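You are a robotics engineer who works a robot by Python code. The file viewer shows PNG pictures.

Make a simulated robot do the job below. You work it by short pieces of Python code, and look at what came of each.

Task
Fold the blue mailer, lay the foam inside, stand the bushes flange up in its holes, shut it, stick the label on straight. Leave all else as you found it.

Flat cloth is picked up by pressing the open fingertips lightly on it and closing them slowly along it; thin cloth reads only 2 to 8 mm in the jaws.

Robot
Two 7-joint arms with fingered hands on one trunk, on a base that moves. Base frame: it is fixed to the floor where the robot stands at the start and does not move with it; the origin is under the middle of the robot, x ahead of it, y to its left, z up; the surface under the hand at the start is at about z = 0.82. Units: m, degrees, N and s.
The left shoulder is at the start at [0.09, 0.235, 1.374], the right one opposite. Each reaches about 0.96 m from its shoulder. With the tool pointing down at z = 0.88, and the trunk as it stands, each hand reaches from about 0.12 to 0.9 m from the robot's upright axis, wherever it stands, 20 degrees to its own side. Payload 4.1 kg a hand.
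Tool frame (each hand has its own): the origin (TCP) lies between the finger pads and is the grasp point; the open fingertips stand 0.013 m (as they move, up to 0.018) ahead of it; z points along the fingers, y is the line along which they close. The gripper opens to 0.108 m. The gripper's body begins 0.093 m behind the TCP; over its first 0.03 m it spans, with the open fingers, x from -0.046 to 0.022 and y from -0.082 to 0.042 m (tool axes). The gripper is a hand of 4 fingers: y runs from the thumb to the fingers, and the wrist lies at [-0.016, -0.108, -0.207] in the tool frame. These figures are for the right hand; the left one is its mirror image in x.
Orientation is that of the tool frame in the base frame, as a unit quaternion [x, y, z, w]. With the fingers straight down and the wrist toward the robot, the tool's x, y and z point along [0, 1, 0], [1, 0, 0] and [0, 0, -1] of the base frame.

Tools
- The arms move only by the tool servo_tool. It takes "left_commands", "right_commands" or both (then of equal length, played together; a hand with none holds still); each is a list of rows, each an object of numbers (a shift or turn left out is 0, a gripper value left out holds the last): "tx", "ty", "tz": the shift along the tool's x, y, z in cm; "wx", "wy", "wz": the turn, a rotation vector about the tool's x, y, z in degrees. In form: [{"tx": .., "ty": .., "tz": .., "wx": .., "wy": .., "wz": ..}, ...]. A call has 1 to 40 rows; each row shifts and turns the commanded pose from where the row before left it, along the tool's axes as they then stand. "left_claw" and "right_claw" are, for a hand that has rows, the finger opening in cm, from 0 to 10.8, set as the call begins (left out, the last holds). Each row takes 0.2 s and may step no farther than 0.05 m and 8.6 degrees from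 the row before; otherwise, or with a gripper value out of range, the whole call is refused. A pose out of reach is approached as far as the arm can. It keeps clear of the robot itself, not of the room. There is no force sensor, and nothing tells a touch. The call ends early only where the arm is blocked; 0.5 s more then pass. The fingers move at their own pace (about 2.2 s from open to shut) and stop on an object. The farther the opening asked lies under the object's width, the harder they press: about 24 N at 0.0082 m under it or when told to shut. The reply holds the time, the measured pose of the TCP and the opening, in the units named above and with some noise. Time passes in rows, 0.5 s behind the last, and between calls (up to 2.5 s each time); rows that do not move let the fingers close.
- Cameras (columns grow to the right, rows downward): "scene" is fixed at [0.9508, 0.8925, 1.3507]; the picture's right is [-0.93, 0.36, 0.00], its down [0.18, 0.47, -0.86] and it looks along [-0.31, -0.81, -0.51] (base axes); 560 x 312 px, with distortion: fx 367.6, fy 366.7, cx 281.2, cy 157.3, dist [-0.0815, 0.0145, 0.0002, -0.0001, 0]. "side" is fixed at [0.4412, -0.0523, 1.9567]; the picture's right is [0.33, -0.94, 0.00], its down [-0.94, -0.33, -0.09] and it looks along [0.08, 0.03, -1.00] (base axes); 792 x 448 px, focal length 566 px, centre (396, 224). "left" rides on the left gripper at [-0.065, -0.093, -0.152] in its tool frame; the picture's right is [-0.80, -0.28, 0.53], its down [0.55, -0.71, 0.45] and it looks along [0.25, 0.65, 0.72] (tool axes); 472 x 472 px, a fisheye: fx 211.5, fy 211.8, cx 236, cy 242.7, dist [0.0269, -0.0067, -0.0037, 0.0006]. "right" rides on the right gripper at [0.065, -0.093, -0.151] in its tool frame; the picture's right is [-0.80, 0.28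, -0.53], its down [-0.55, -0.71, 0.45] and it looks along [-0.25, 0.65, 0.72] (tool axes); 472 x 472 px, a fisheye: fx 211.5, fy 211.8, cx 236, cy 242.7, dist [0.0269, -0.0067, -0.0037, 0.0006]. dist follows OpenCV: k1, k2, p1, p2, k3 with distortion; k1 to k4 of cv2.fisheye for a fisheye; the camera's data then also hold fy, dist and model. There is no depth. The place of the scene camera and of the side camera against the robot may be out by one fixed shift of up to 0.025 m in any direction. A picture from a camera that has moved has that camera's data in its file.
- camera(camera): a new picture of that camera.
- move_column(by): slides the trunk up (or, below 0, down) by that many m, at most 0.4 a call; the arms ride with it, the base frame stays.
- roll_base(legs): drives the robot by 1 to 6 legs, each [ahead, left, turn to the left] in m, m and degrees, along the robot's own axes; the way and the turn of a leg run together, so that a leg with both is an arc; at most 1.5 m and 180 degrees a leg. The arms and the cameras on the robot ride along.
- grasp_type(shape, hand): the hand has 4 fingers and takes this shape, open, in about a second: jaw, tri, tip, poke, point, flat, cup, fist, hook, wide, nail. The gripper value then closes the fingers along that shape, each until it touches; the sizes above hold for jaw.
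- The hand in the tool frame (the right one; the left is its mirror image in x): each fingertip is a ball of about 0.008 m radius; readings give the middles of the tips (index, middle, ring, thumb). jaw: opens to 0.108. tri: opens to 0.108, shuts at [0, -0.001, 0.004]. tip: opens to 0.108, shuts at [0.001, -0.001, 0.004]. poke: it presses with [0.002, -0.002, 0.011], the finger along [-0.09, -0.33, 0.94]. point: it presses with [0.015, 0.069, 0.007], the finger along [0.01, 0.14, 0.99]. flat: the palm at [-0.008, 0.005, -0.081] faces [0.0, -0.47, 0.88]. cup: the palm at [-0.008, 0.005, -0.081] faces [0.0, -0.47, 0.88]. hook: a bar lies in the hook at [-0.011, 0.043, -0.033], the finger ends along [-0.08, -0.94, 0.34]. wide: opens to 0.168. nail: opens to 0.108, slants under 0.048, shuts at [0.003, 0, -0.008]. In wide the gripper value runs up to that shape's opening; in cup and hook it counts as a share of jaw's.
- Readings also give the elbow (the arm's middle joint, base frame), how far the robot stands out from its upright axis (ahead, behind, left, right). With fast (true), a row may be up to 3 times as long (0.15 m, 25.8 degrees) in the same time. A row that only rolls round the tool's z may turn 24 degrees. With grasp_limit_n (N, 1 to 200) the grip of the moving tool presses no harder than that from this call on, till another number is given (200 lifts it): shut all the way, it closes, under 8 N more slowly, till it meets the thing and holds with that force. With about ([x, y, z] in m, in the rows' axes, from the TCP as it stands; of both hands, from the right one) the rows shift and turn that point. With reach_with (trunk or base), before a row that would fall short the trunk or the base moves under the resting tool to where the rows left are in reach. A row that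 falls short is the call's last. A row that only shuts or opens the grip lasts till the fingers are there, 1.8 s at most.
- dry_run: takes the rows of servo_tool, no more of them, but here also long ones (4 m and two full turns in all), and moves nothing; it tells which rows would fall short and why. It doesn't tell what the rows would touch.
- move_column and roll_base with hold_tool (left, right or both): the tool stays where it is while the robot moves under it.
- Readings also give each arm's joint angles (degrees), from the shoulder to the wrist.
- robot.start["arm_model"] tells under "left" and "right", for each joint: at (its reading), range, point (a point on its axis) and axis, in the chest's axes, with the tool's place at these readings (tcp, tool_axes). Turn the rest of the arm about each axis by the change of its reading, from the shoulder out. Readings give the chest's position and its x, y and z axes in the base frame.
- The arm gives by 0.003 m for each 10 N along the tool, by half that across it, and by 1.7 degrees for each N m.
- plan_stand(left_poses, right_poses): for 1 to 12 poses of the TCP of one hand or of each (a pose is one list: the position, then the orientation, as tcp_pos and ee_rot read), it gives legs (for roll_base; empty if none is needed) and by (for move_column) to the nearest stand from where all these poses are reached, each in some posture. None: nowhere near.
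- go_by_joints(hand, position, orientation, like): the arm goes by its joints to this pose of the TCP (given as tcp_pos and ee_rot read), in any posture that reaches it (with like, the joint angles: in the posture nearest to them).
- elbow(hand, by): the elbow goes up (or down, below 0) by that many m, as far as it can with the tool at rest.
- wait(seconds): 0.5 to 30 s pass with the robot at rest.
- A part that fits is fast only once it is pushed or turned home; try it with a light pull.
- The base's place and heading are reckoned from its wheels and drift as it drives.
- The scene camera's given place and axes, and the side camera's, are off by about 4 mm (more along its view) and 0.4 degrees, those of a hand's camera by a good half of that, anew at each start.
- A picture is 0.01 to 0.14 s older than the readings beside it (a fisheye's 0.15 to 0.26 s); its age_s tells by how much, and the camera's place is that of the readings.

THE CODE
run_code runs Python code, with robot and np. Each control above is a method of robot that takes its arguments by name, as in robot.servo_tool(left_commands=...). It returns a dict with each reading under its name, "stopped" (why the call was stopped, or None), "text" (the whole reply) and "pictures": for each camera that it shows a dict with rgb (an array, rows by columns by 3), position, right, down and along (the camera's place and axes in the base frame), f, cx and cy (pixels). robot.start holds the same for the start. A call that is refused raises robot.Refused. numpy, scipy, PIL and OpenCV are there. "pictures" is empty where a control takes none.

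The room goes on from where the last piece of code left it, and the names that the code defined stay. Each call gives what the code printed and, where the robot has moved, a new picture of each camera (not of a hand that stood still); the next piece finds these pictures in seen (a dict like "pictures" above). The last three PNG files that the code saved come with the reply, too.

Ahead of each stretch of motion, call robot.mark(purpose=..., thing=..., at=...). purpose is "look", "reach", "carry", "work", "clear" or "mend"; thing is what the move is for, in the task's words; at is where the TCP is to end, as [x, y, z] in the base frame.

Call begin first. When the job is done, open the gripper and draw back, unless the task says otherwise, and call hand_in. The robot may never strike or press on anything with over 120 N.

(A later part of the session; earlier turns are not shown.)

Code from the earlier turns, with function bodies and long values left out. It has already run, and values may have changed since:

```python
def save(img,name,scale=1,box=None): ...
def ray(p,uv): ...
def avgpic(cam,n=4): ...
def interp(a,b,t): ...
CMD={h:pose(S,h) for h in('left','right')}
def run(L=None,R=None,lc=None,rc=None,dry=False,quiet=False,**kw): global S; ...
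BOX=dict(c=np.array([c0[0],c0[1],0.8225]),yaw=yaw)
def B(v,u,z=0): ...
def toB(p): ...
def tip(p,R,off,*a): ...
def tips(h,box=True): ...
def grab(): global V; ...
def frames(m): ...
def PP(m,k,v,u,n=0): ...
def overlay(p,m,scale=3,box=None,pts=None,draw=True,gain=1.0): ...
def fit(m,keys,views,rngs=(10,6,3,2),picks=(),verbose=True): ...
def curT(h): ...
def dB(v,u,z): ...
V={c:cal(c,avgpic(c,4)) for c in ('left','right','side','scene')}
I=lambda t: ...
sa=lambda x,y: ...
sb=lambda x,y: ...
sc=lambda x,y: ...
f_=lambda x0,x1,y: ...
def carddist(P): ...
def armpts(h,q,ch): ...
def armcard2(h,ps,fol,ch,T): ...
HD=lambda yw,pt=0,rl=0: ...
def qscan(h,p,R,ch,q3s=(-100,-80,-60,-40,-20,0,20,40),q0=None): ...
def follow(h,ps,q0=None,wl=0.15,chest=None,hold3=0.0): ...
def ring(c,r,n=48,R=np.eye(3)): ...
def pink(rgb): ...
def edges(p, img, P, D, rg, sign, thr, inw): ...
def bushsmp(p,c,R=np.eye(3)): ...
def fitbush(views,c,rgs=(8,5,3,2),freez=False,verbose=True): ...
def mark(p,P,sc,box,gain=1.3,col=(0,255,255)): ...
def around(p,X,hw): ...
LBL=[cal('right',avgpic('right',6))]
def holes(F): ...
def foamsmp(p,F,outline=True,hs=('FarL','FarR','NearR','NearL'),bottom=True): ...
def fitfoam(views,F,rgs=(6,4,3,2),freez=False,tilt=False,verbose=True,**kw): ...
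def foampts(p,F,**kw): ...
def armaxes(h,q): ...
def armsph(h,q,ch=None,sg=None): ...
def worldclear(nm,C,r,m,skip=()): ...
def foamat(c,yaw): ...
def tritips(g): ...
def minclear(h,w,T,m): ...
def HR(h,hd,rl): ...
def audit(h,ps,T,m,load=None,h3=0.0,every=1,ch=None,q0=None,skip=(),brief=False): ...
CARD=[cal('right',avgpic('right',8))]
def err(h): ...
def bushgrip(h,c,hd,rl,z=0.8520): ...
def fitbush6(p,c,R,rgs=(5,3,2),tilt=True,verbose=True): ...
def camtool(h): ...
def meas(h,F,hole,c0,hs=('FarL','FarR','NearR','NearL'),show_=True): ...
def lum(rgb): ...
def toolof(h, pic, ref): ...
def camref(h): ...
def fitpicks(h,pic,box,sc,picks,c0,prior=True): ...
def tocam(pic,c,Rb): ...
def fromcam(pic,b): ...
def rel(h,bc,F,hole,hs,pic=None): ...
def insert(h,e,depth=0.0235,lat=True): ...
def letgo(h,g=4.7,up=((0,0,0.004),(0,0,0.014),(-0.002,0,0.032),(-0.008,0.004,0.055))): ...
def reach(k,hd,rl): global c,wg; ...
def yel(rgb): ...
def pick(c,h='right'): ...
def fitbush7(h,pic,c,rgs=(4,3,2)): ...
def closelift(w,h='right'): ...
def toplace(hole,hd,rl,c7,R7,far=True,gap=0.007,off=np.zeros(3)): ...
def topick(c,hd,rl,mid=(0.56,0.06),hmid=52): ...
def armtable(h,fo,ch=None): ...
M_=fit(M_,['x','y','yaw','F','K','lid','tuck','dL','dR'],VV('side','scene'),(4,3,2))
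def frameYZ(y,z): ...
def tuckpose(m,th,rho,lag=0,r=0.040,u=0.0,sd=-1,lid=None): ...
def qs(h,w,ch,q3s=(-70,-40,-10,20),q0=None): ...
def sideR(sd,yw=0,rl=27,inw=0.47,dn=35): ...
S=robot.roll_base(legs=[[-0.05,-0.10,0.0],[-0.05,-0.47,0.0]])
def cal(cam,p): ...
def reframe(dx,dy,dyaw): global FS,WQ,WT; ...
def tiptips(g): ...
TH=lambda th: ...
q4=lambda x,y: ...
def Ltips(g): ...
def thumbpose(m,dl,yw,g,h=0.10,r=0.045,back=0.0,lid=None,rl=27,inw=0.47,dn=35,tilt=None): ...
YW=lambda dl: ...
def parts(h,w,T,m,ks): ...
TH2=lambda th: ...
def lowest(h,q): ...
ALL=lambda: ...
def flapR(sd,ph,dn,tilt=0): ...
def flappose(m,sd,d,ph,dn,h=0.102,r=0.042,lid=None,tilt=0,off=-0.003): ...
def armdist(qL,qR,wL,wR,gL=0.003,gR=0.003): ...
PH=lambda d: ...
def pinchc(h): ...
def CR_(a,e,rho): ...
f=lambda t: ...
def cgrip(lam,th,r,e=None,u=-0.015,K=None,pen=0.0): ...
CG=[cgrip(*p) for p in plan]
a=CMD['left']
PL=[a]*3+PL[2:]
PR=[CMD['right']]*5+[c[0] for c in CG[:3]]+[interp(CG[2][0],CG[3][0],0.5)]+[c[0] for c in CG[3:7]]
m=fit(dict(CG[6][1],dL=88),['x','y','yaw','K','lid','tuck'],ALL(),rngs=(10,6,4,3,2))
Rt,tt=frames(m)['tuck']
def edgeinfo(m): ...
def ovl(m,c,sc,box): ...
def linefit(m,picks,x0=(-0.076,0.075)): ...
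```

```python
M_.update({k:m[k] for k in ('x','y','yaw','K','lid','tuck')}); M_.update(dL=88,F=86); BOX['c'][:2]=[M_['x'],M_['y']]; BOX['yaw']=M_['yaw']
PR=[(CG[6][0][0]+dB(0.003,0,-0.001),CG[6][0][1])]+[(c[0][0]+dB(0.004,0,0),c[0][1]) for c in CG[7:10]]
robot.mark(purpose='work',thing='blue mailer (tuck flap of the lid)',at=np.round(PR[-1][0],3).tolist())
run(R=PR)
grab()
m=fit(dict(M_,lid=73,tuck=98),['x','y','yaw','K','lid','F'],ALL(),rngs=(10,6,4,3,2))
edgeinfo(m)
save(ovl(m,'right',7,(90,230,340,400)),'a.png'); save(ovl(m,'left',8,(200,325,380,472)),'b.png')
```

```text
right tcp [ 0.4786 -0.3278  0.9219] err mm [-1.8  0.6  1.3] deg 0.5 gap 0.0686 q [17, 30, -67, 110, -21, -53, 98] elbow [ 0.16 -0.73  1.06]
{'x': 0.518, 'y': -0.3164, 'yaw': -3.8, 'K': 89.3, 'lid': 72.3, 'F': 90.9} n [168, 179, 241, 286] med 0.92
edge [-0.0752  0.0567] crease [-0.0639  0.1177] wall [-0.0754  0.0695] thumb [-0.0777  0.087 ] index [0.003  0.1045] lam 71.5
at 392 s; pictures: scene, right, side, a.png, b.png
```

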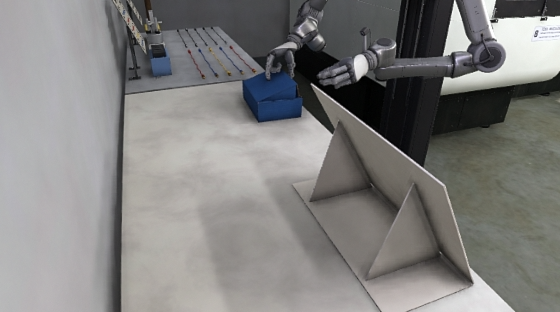

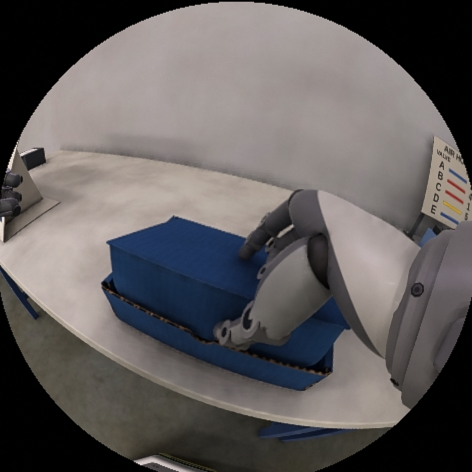

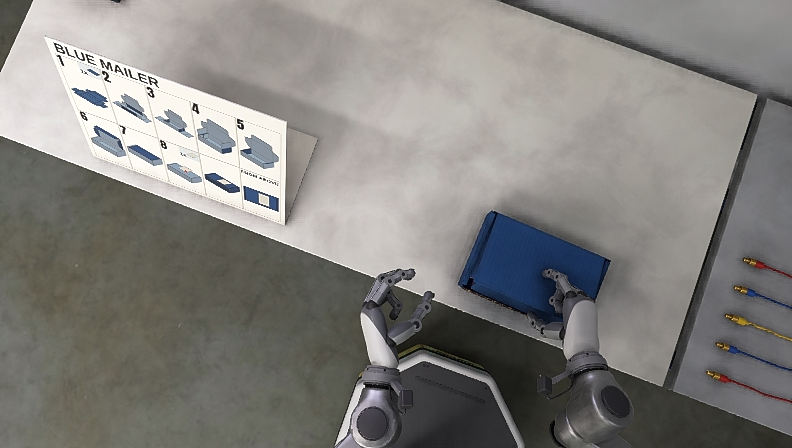

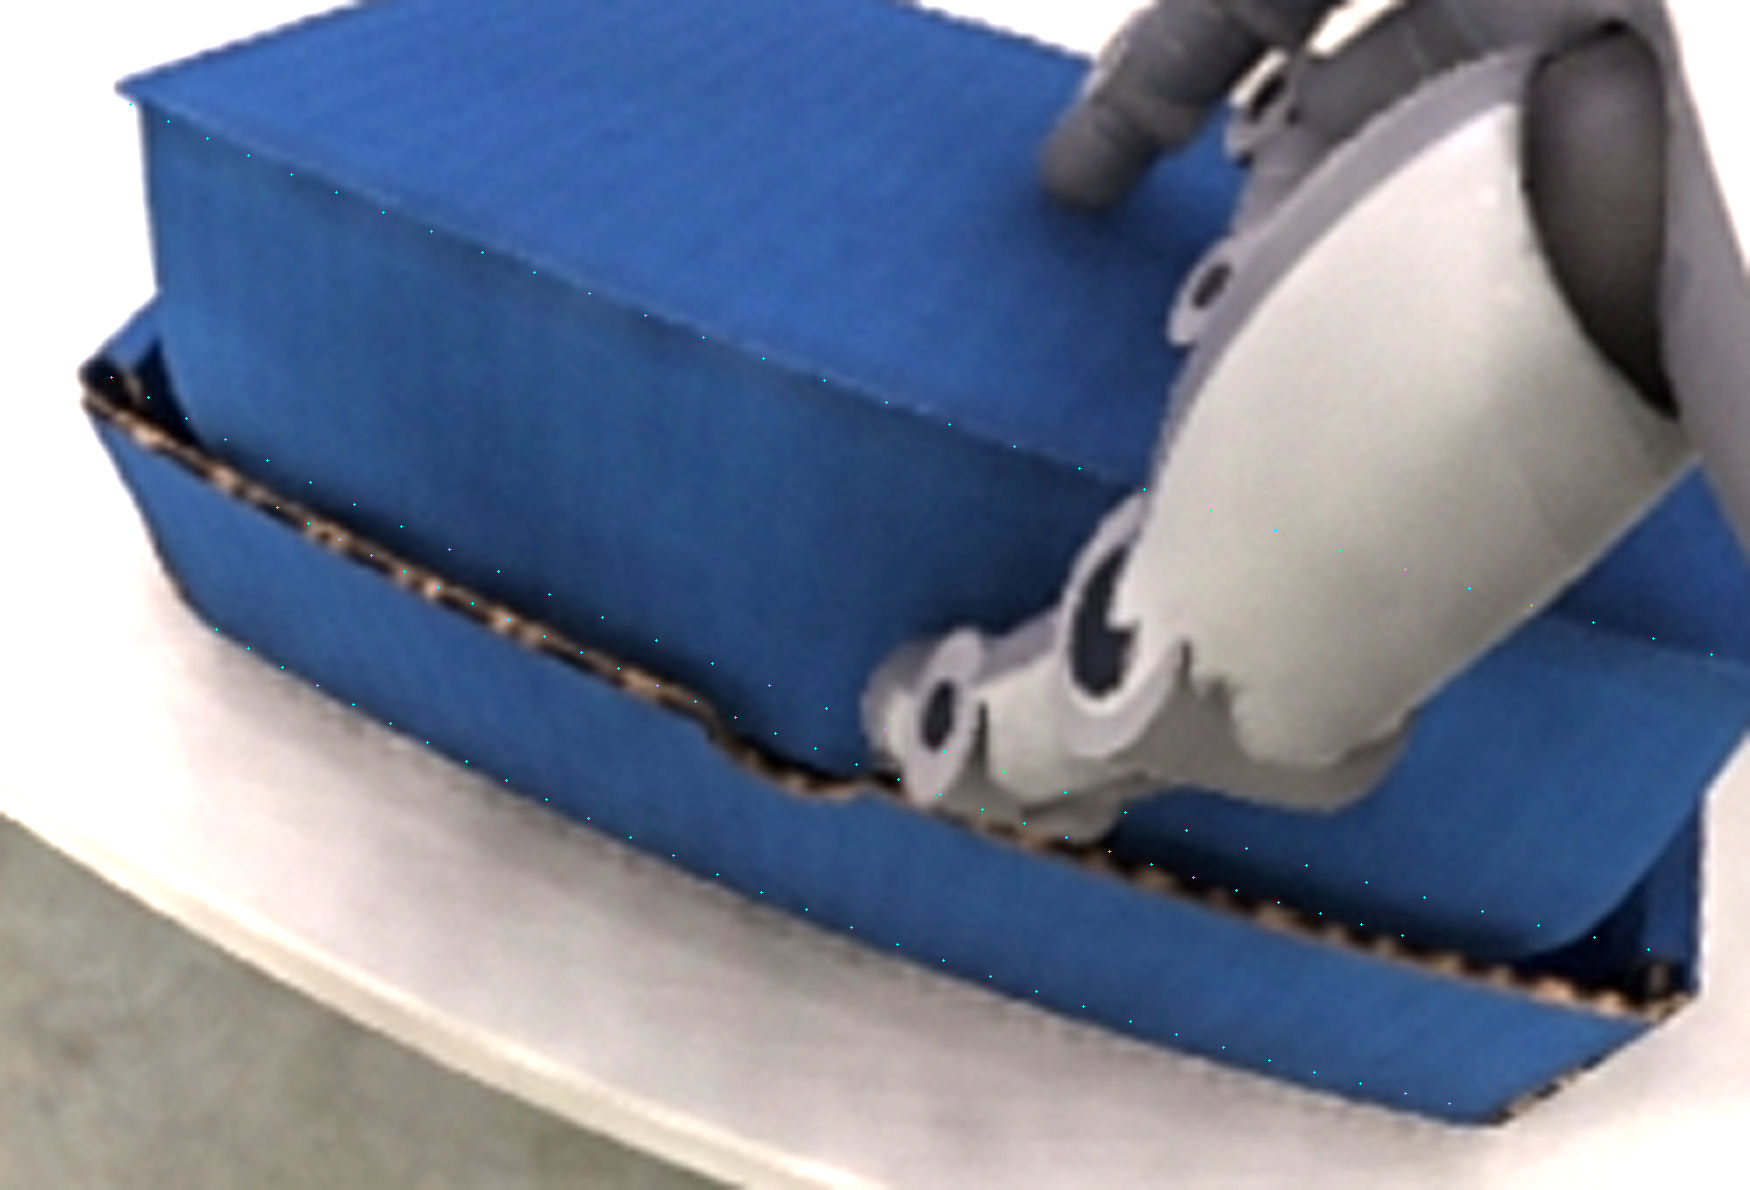

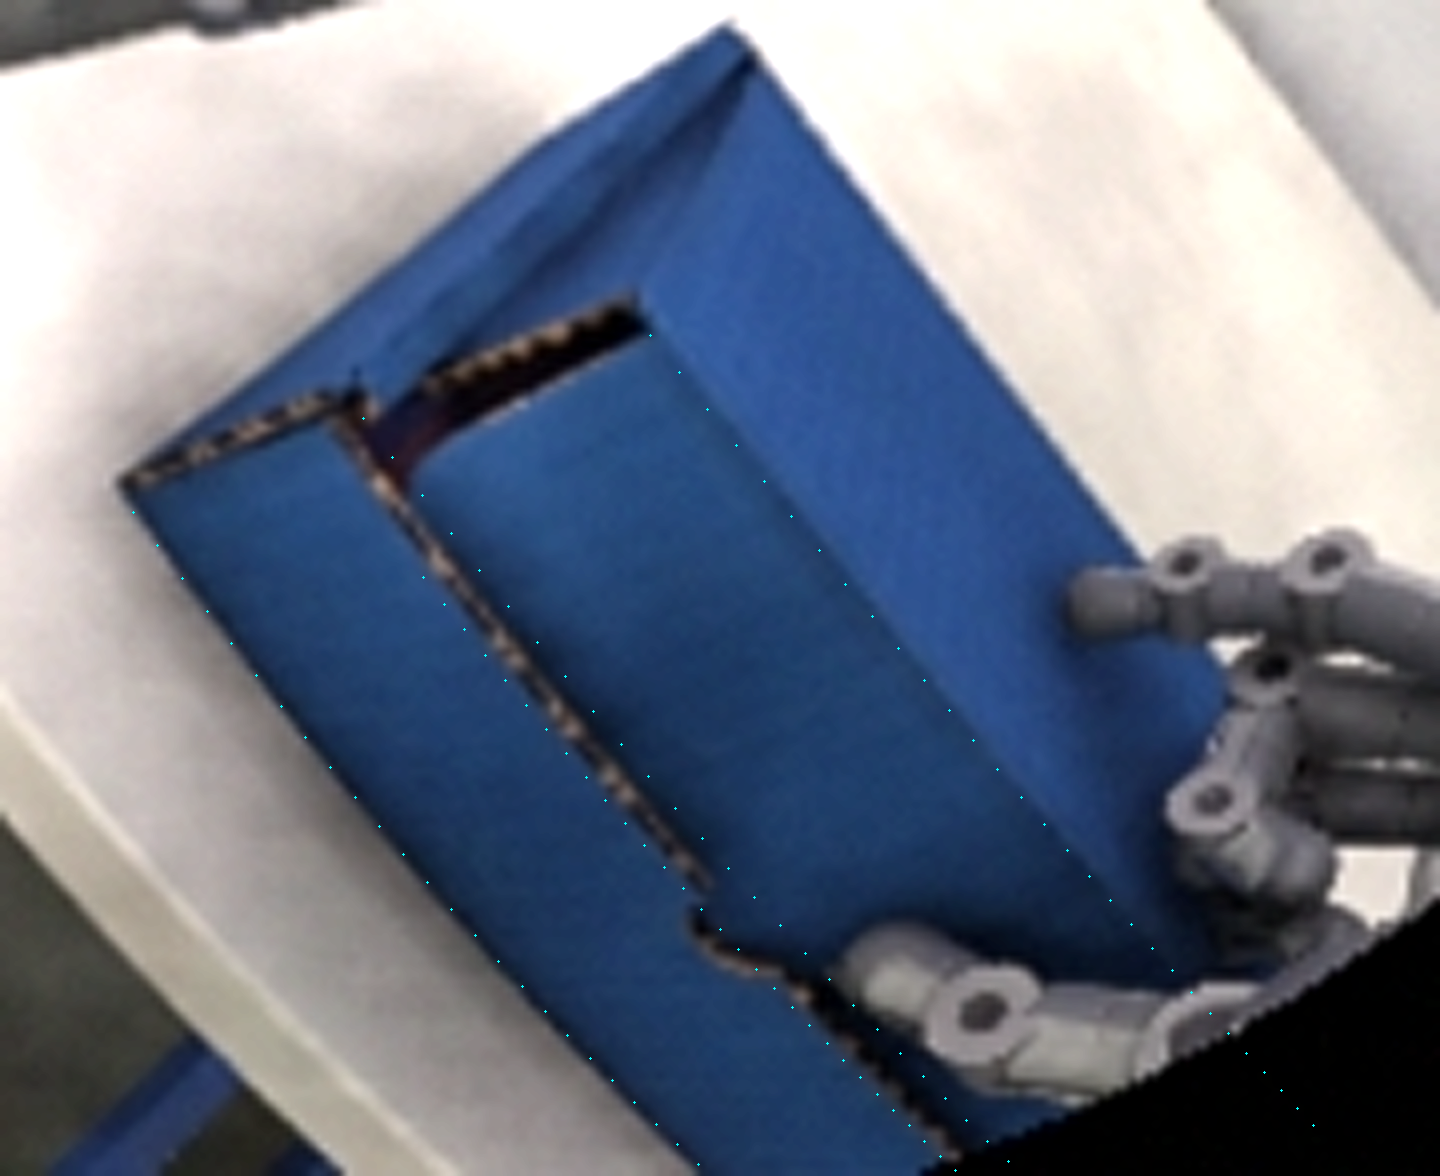

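```python
M_.update({k:m[k] for k in ('x','y','yaw','K','lid','tuck')}); M_.update(F=86); BOX['c'][:2]=[M_['x'],M_['y']]; BOX['yaw']=M_['yaw']
p0,R0=CMD['right']; T=curT('right'); i0=toB(p0+R0@T[0]); print(np.round(i0,4))
T2=T.copy(); T2[0,1]+=0.010; T2[3,1]-=0.010
zs=[(-0.004,0.101),(-0.008,0.095),(-0.011,0.087),(-0.013,0.079),(-0.014,0.072),(-0.014,0.067)]
PR=[tip(B(v,i0[1],z),R0,T[0]+[0,0.010*min(1,(k+1)/2),0]) for k,(v,z) in enumerate(zs)]
fo=follow('right',PR)
for (v,z),w,o in zip(zs,PR,fo):
    lam=90-np.degrees(np.arctan2(z+0.001-0.0695-0.007,0.078-v)); mm=dict(M_,lid=min(lam,92)+90-M_['K'],tuck=95)
    print(round(lam),np.round(toB(w[0]+w[1]@T2[3]),3),o,parts('right',w,T2,mm,['lid','F']))
robot.mark(purpose='work',thing='blue mailer (lid)',at=np.round(PR[-1][0],3).tolist())
run(R=PR,rc=8.8)
grab()
m=fit(dict(M_,lid=92,tuck=93),['x','y','yaw','K','lid'],ALL(),rngs=(10,6,4,3,2))
edgeinfo(m)
save(ovl(m,'right',6,(80,190,370,400)),'a.png'); save(ovl(m,'left',8,(200,325,380,472)),'b.png')
save(overlay(V['scene'],m,9,around(V['scene'],B(0.0,0,0.07),50),draw=False,gain=1.4),'c.png')
```

```text
[ 0.0048 -0.0113  0.1024]
73 [-0.099 -0.018  0.08 ] ([16, 31, -67, 110, -22, -52, 98], 2, 0.0) lid:idxT -1 | F:thbT 12
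77 [-0.108 -0.018  0.073] ([14, 30, -67, 110, -24, -52, 98], 2, 0.0) lid:idxT -3 | F:thbT 18
83 [-0.111 -0.018  0.065] ([14, 30, -67, 109, -25, -50, 99], 1, 0.0) lid:idxT -3 | F:thbT 21
88 [-0.113 -0.018  0.057] ([13, 29, -67, 107, -26, -49, 99], 1, 0.0) lid:idxT -3 | F:thbT 22
92 [-0.114 -0.018  0.05 ] ([12, 29, -66, 106, -27, -48, 99], 1, 0.0) lid:idxT -4 | F:thbT 22
95 [-0.114 -0.018  0.045] ([12, 29, -66, 105, -27, -47, 99], 1, 0.0) lid:idxT -9 | F:rngT 19
right tcp [ 0.4516 -0.3278  0.8864] err mm [-0.3 -1.   3.3] deg 1.0 gap 0.0913 q [12, 29, -68, 106, -29, -48, 102] elbow [ 0.13 -0.73  1.05]
{'x': 0.5195, 'y': -0.3174, 'yaw': -4.0, 'K': 87.9, 'lid': 89.6} n [175, 140, 213, 332] med 0.7
edge [-0.0693  0.0149] crease [-0.0698  0.0769] wall [-0.0813  0.0693] thumb [-0.1156  0.0472] index [-0.0144  0.073 ] lam 87.5
at 394 s; pictures: scene, right, side, a.png, b.png, c.png
```

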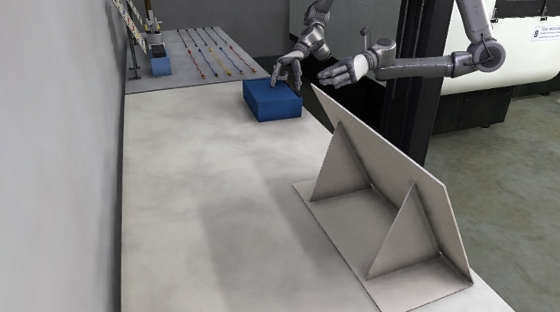

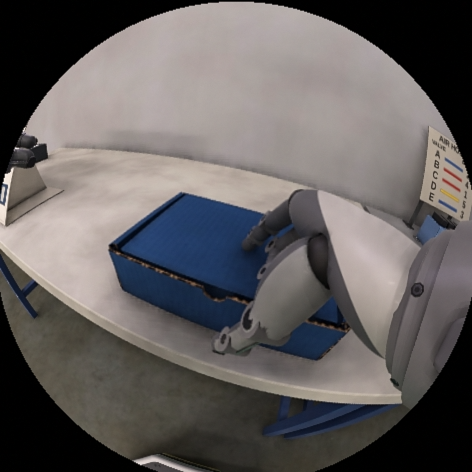

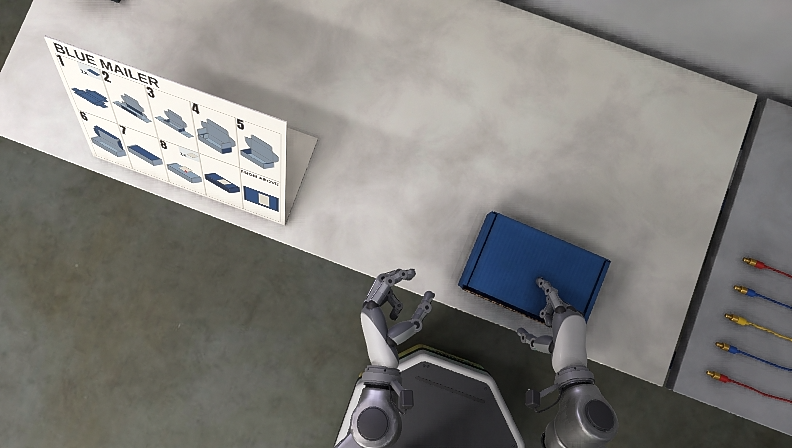

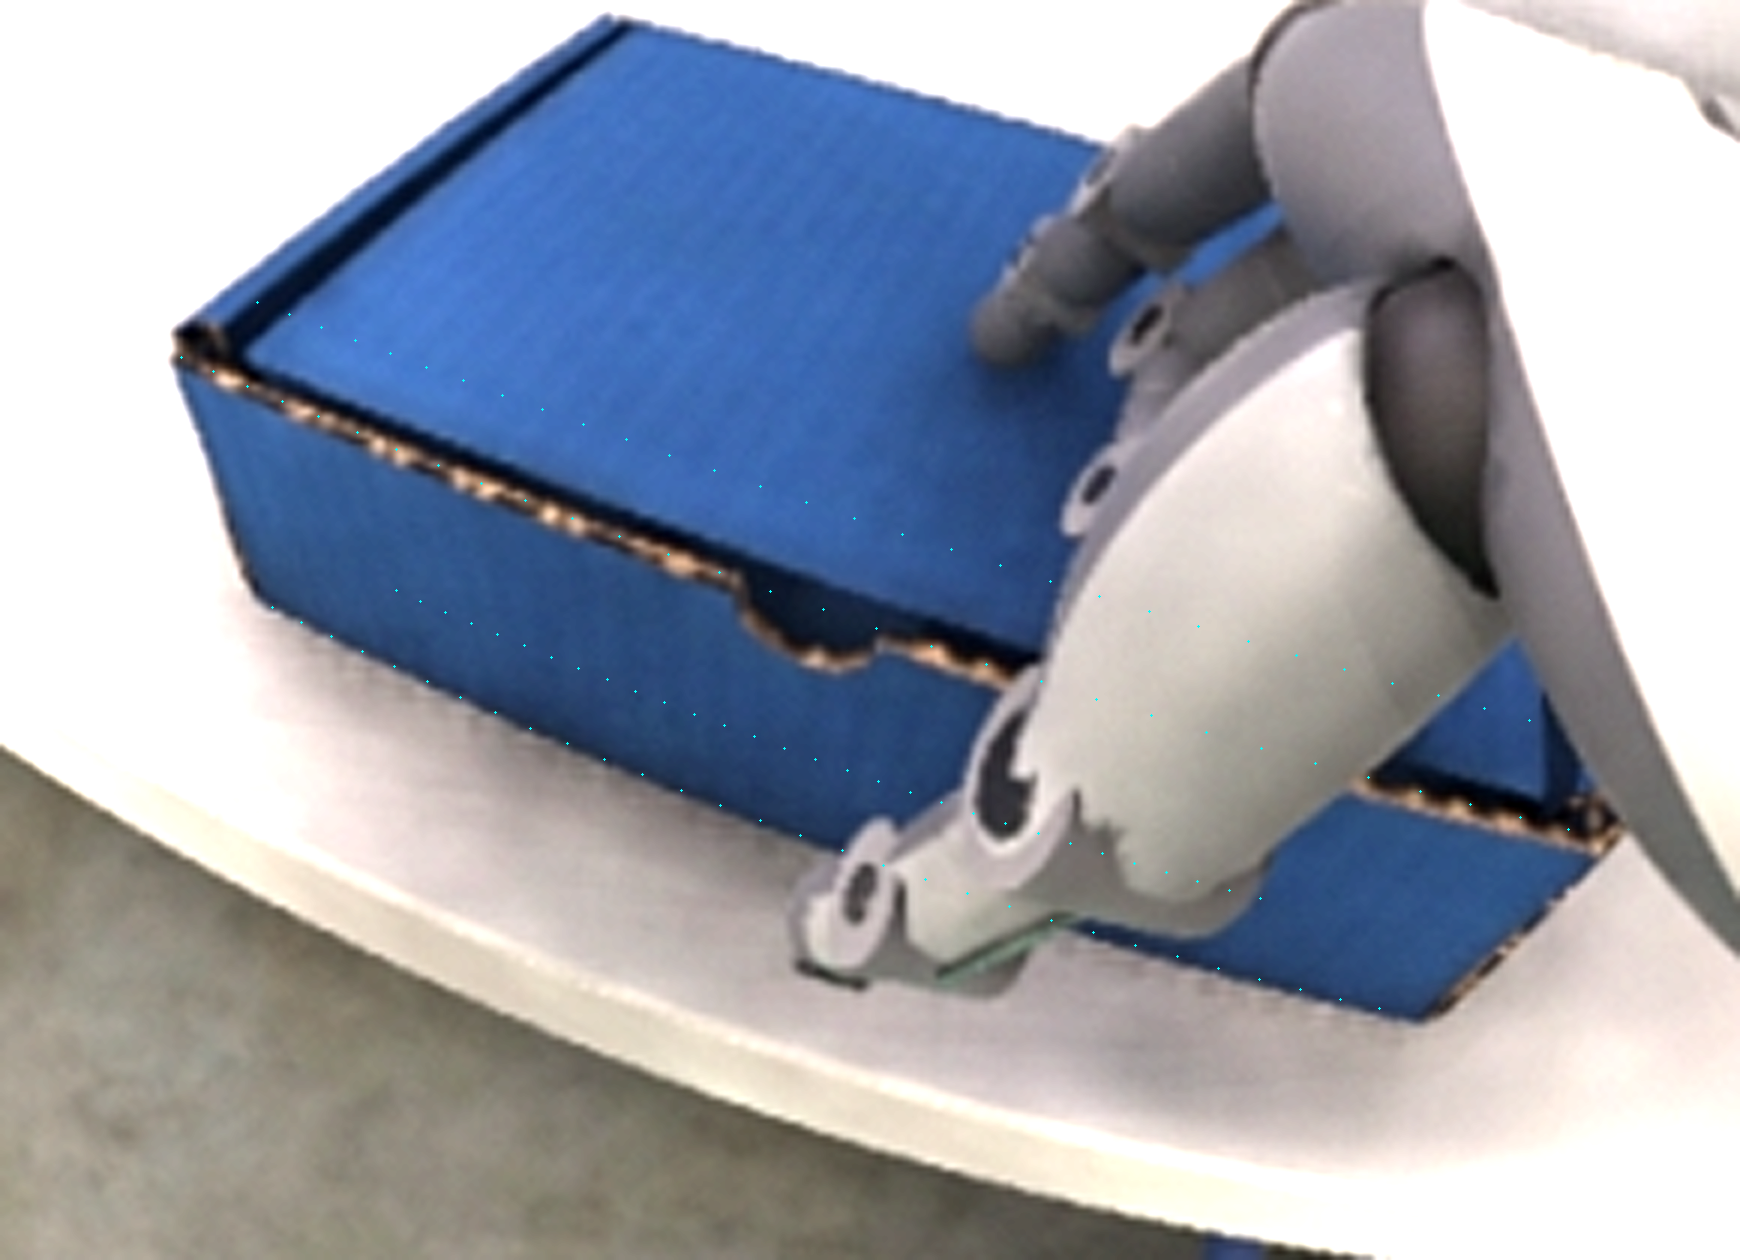

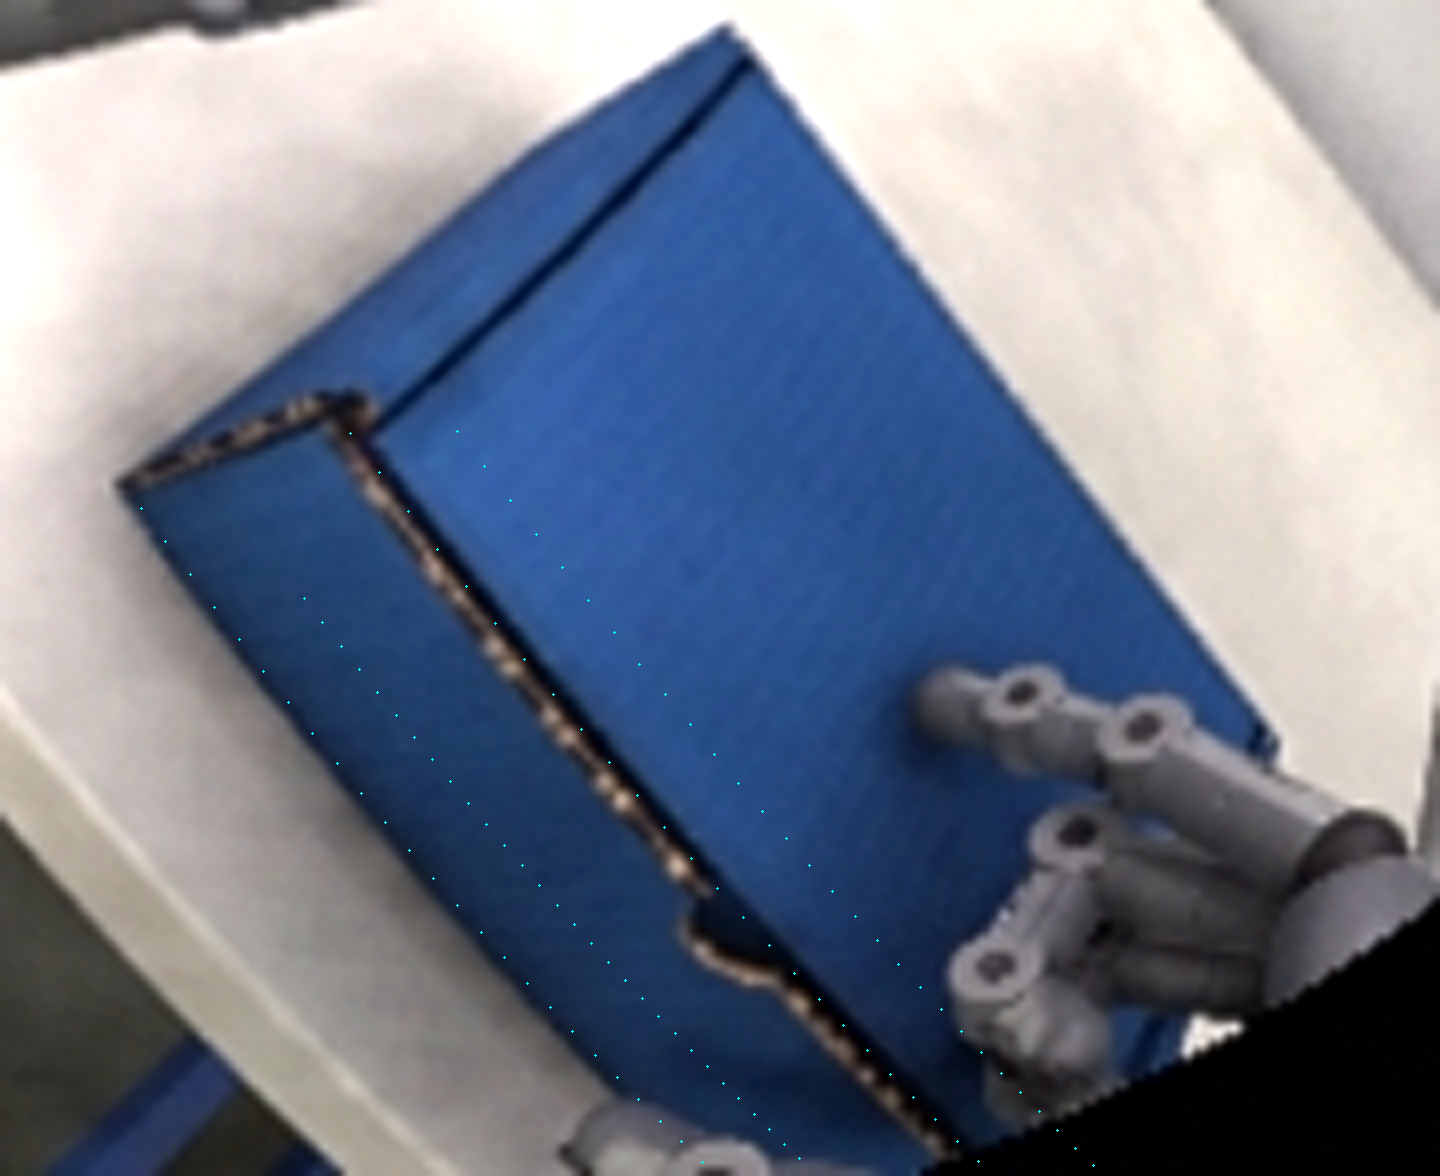

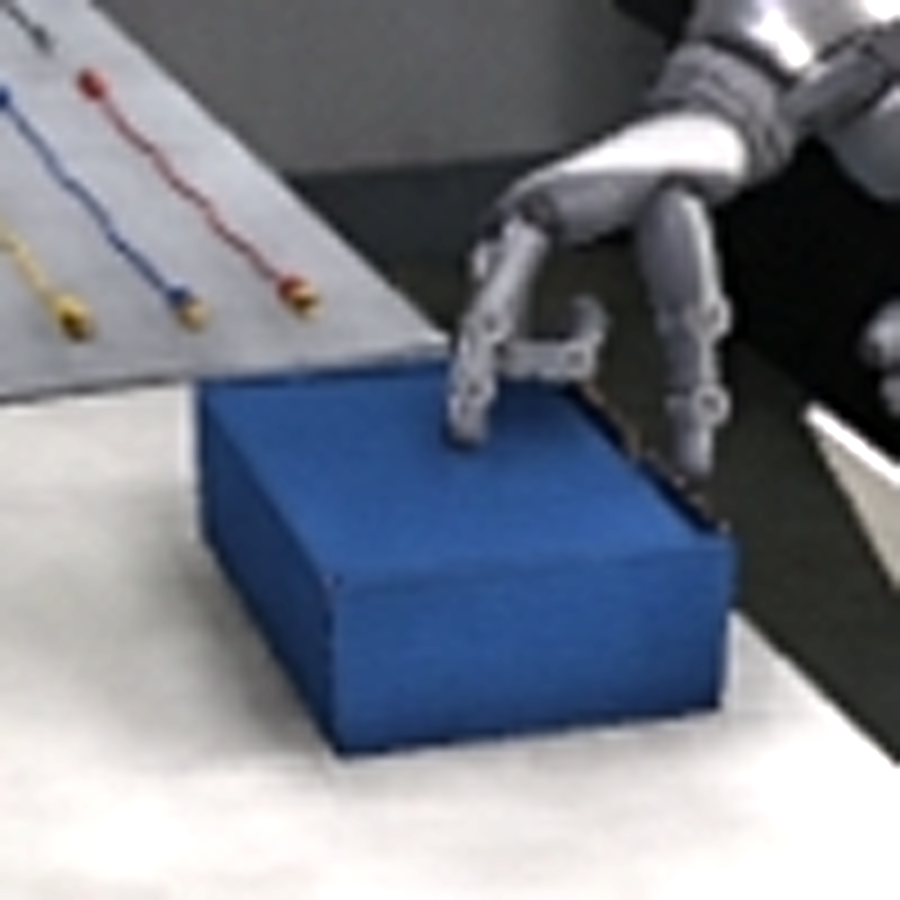

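```python
print(len(LBL),len(CARD),[np.round(p['position'],3) for p in LBL],[np.round(p['position'],3) for p in CARD])
ims=[]
for p in LBL[:2]:
    bx=around(p,[0.80,0.73,0.86],55); print(bx); ims.append(overlay(p,M_,8,bx,draw=False))
save(np.hstack(ims),'a.png')
save(overlay(CARD[0],M_,4,None,draw=False),'b.png')
bx=(40,30,300,230); save(overlay(avgpic('side',8),M_,7,bx,draw=False),'c.png')
print({k:(np.round(v,3) if isinstance(v,(list,np.ndarray)) and np.size(v)<20 else v) for k,v in S.items() if k not in('pictures','text') and 'joint' not in k})
```

```text
2 2 [array([0.663, 0.105, 1.086]), array([0.685, 0.219, 1.073])] [array([0.478, 0.09 , 1.032]), array([0.309, 0.284, 1.227])]
(140, 33, 250, 143)
(129, 41, 239, 151)
{'stopped': None, 'time': 393.7, 'left_tcp_pos': array([ 0.422, -0.109,  0.993]), 'left_ee_rot': array([ 0.193,  0.797, -0.136,  0.557]), 'left_finger_gap': 0.0322, 'left_shape': 'tri', 'left_fingertips': array([[-0.009,  0.024,  0.004],
       [ 0.011,  0.022,  0.005],
       [ 0.026, -0.007, -0.06 ],
       [ 0.002, -0.025,  0.003]]), 'left_elbow': array([-0.101,  0.039,  1.053]), 'right_tcp_pos': array([ 0.452, -0.328,  0.886]), 'right_ee_rot': array([ 0.673,  0.688,  0.255, -0.089]), 'right_finger_gap': 0.0913, 'right_shape': 'tip', 'right_fingertips': array([[-0.   ,  0.053,  0.004],
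       [-0.009, -0.004, -0.051],
       [-0.026, -0.008, -0.06 ],
       [-0.006, -0.051,  0.002]]), 'right_elbow': array([ 0.135, -0.727,  1.048]), 'trunk travel left (down, up)': array([-0.894,  0.046]), 'robot x, y, heading': array([-0.028, -0.329, -0.7  ]), 'stands out': array([0.542, 0.289, 0.436, 0.47 ]), 'chest position': array([-0.028, -0.324,  1.388]), 'chest axes': array([[ 1.   , -0.014, -0.001],
       [ 0.014,  1.   , -0.   ],
       [ 0.001,  0.   ,  1.   ]])}
at 394 s; pictures: a.png, b.png, c.png
```

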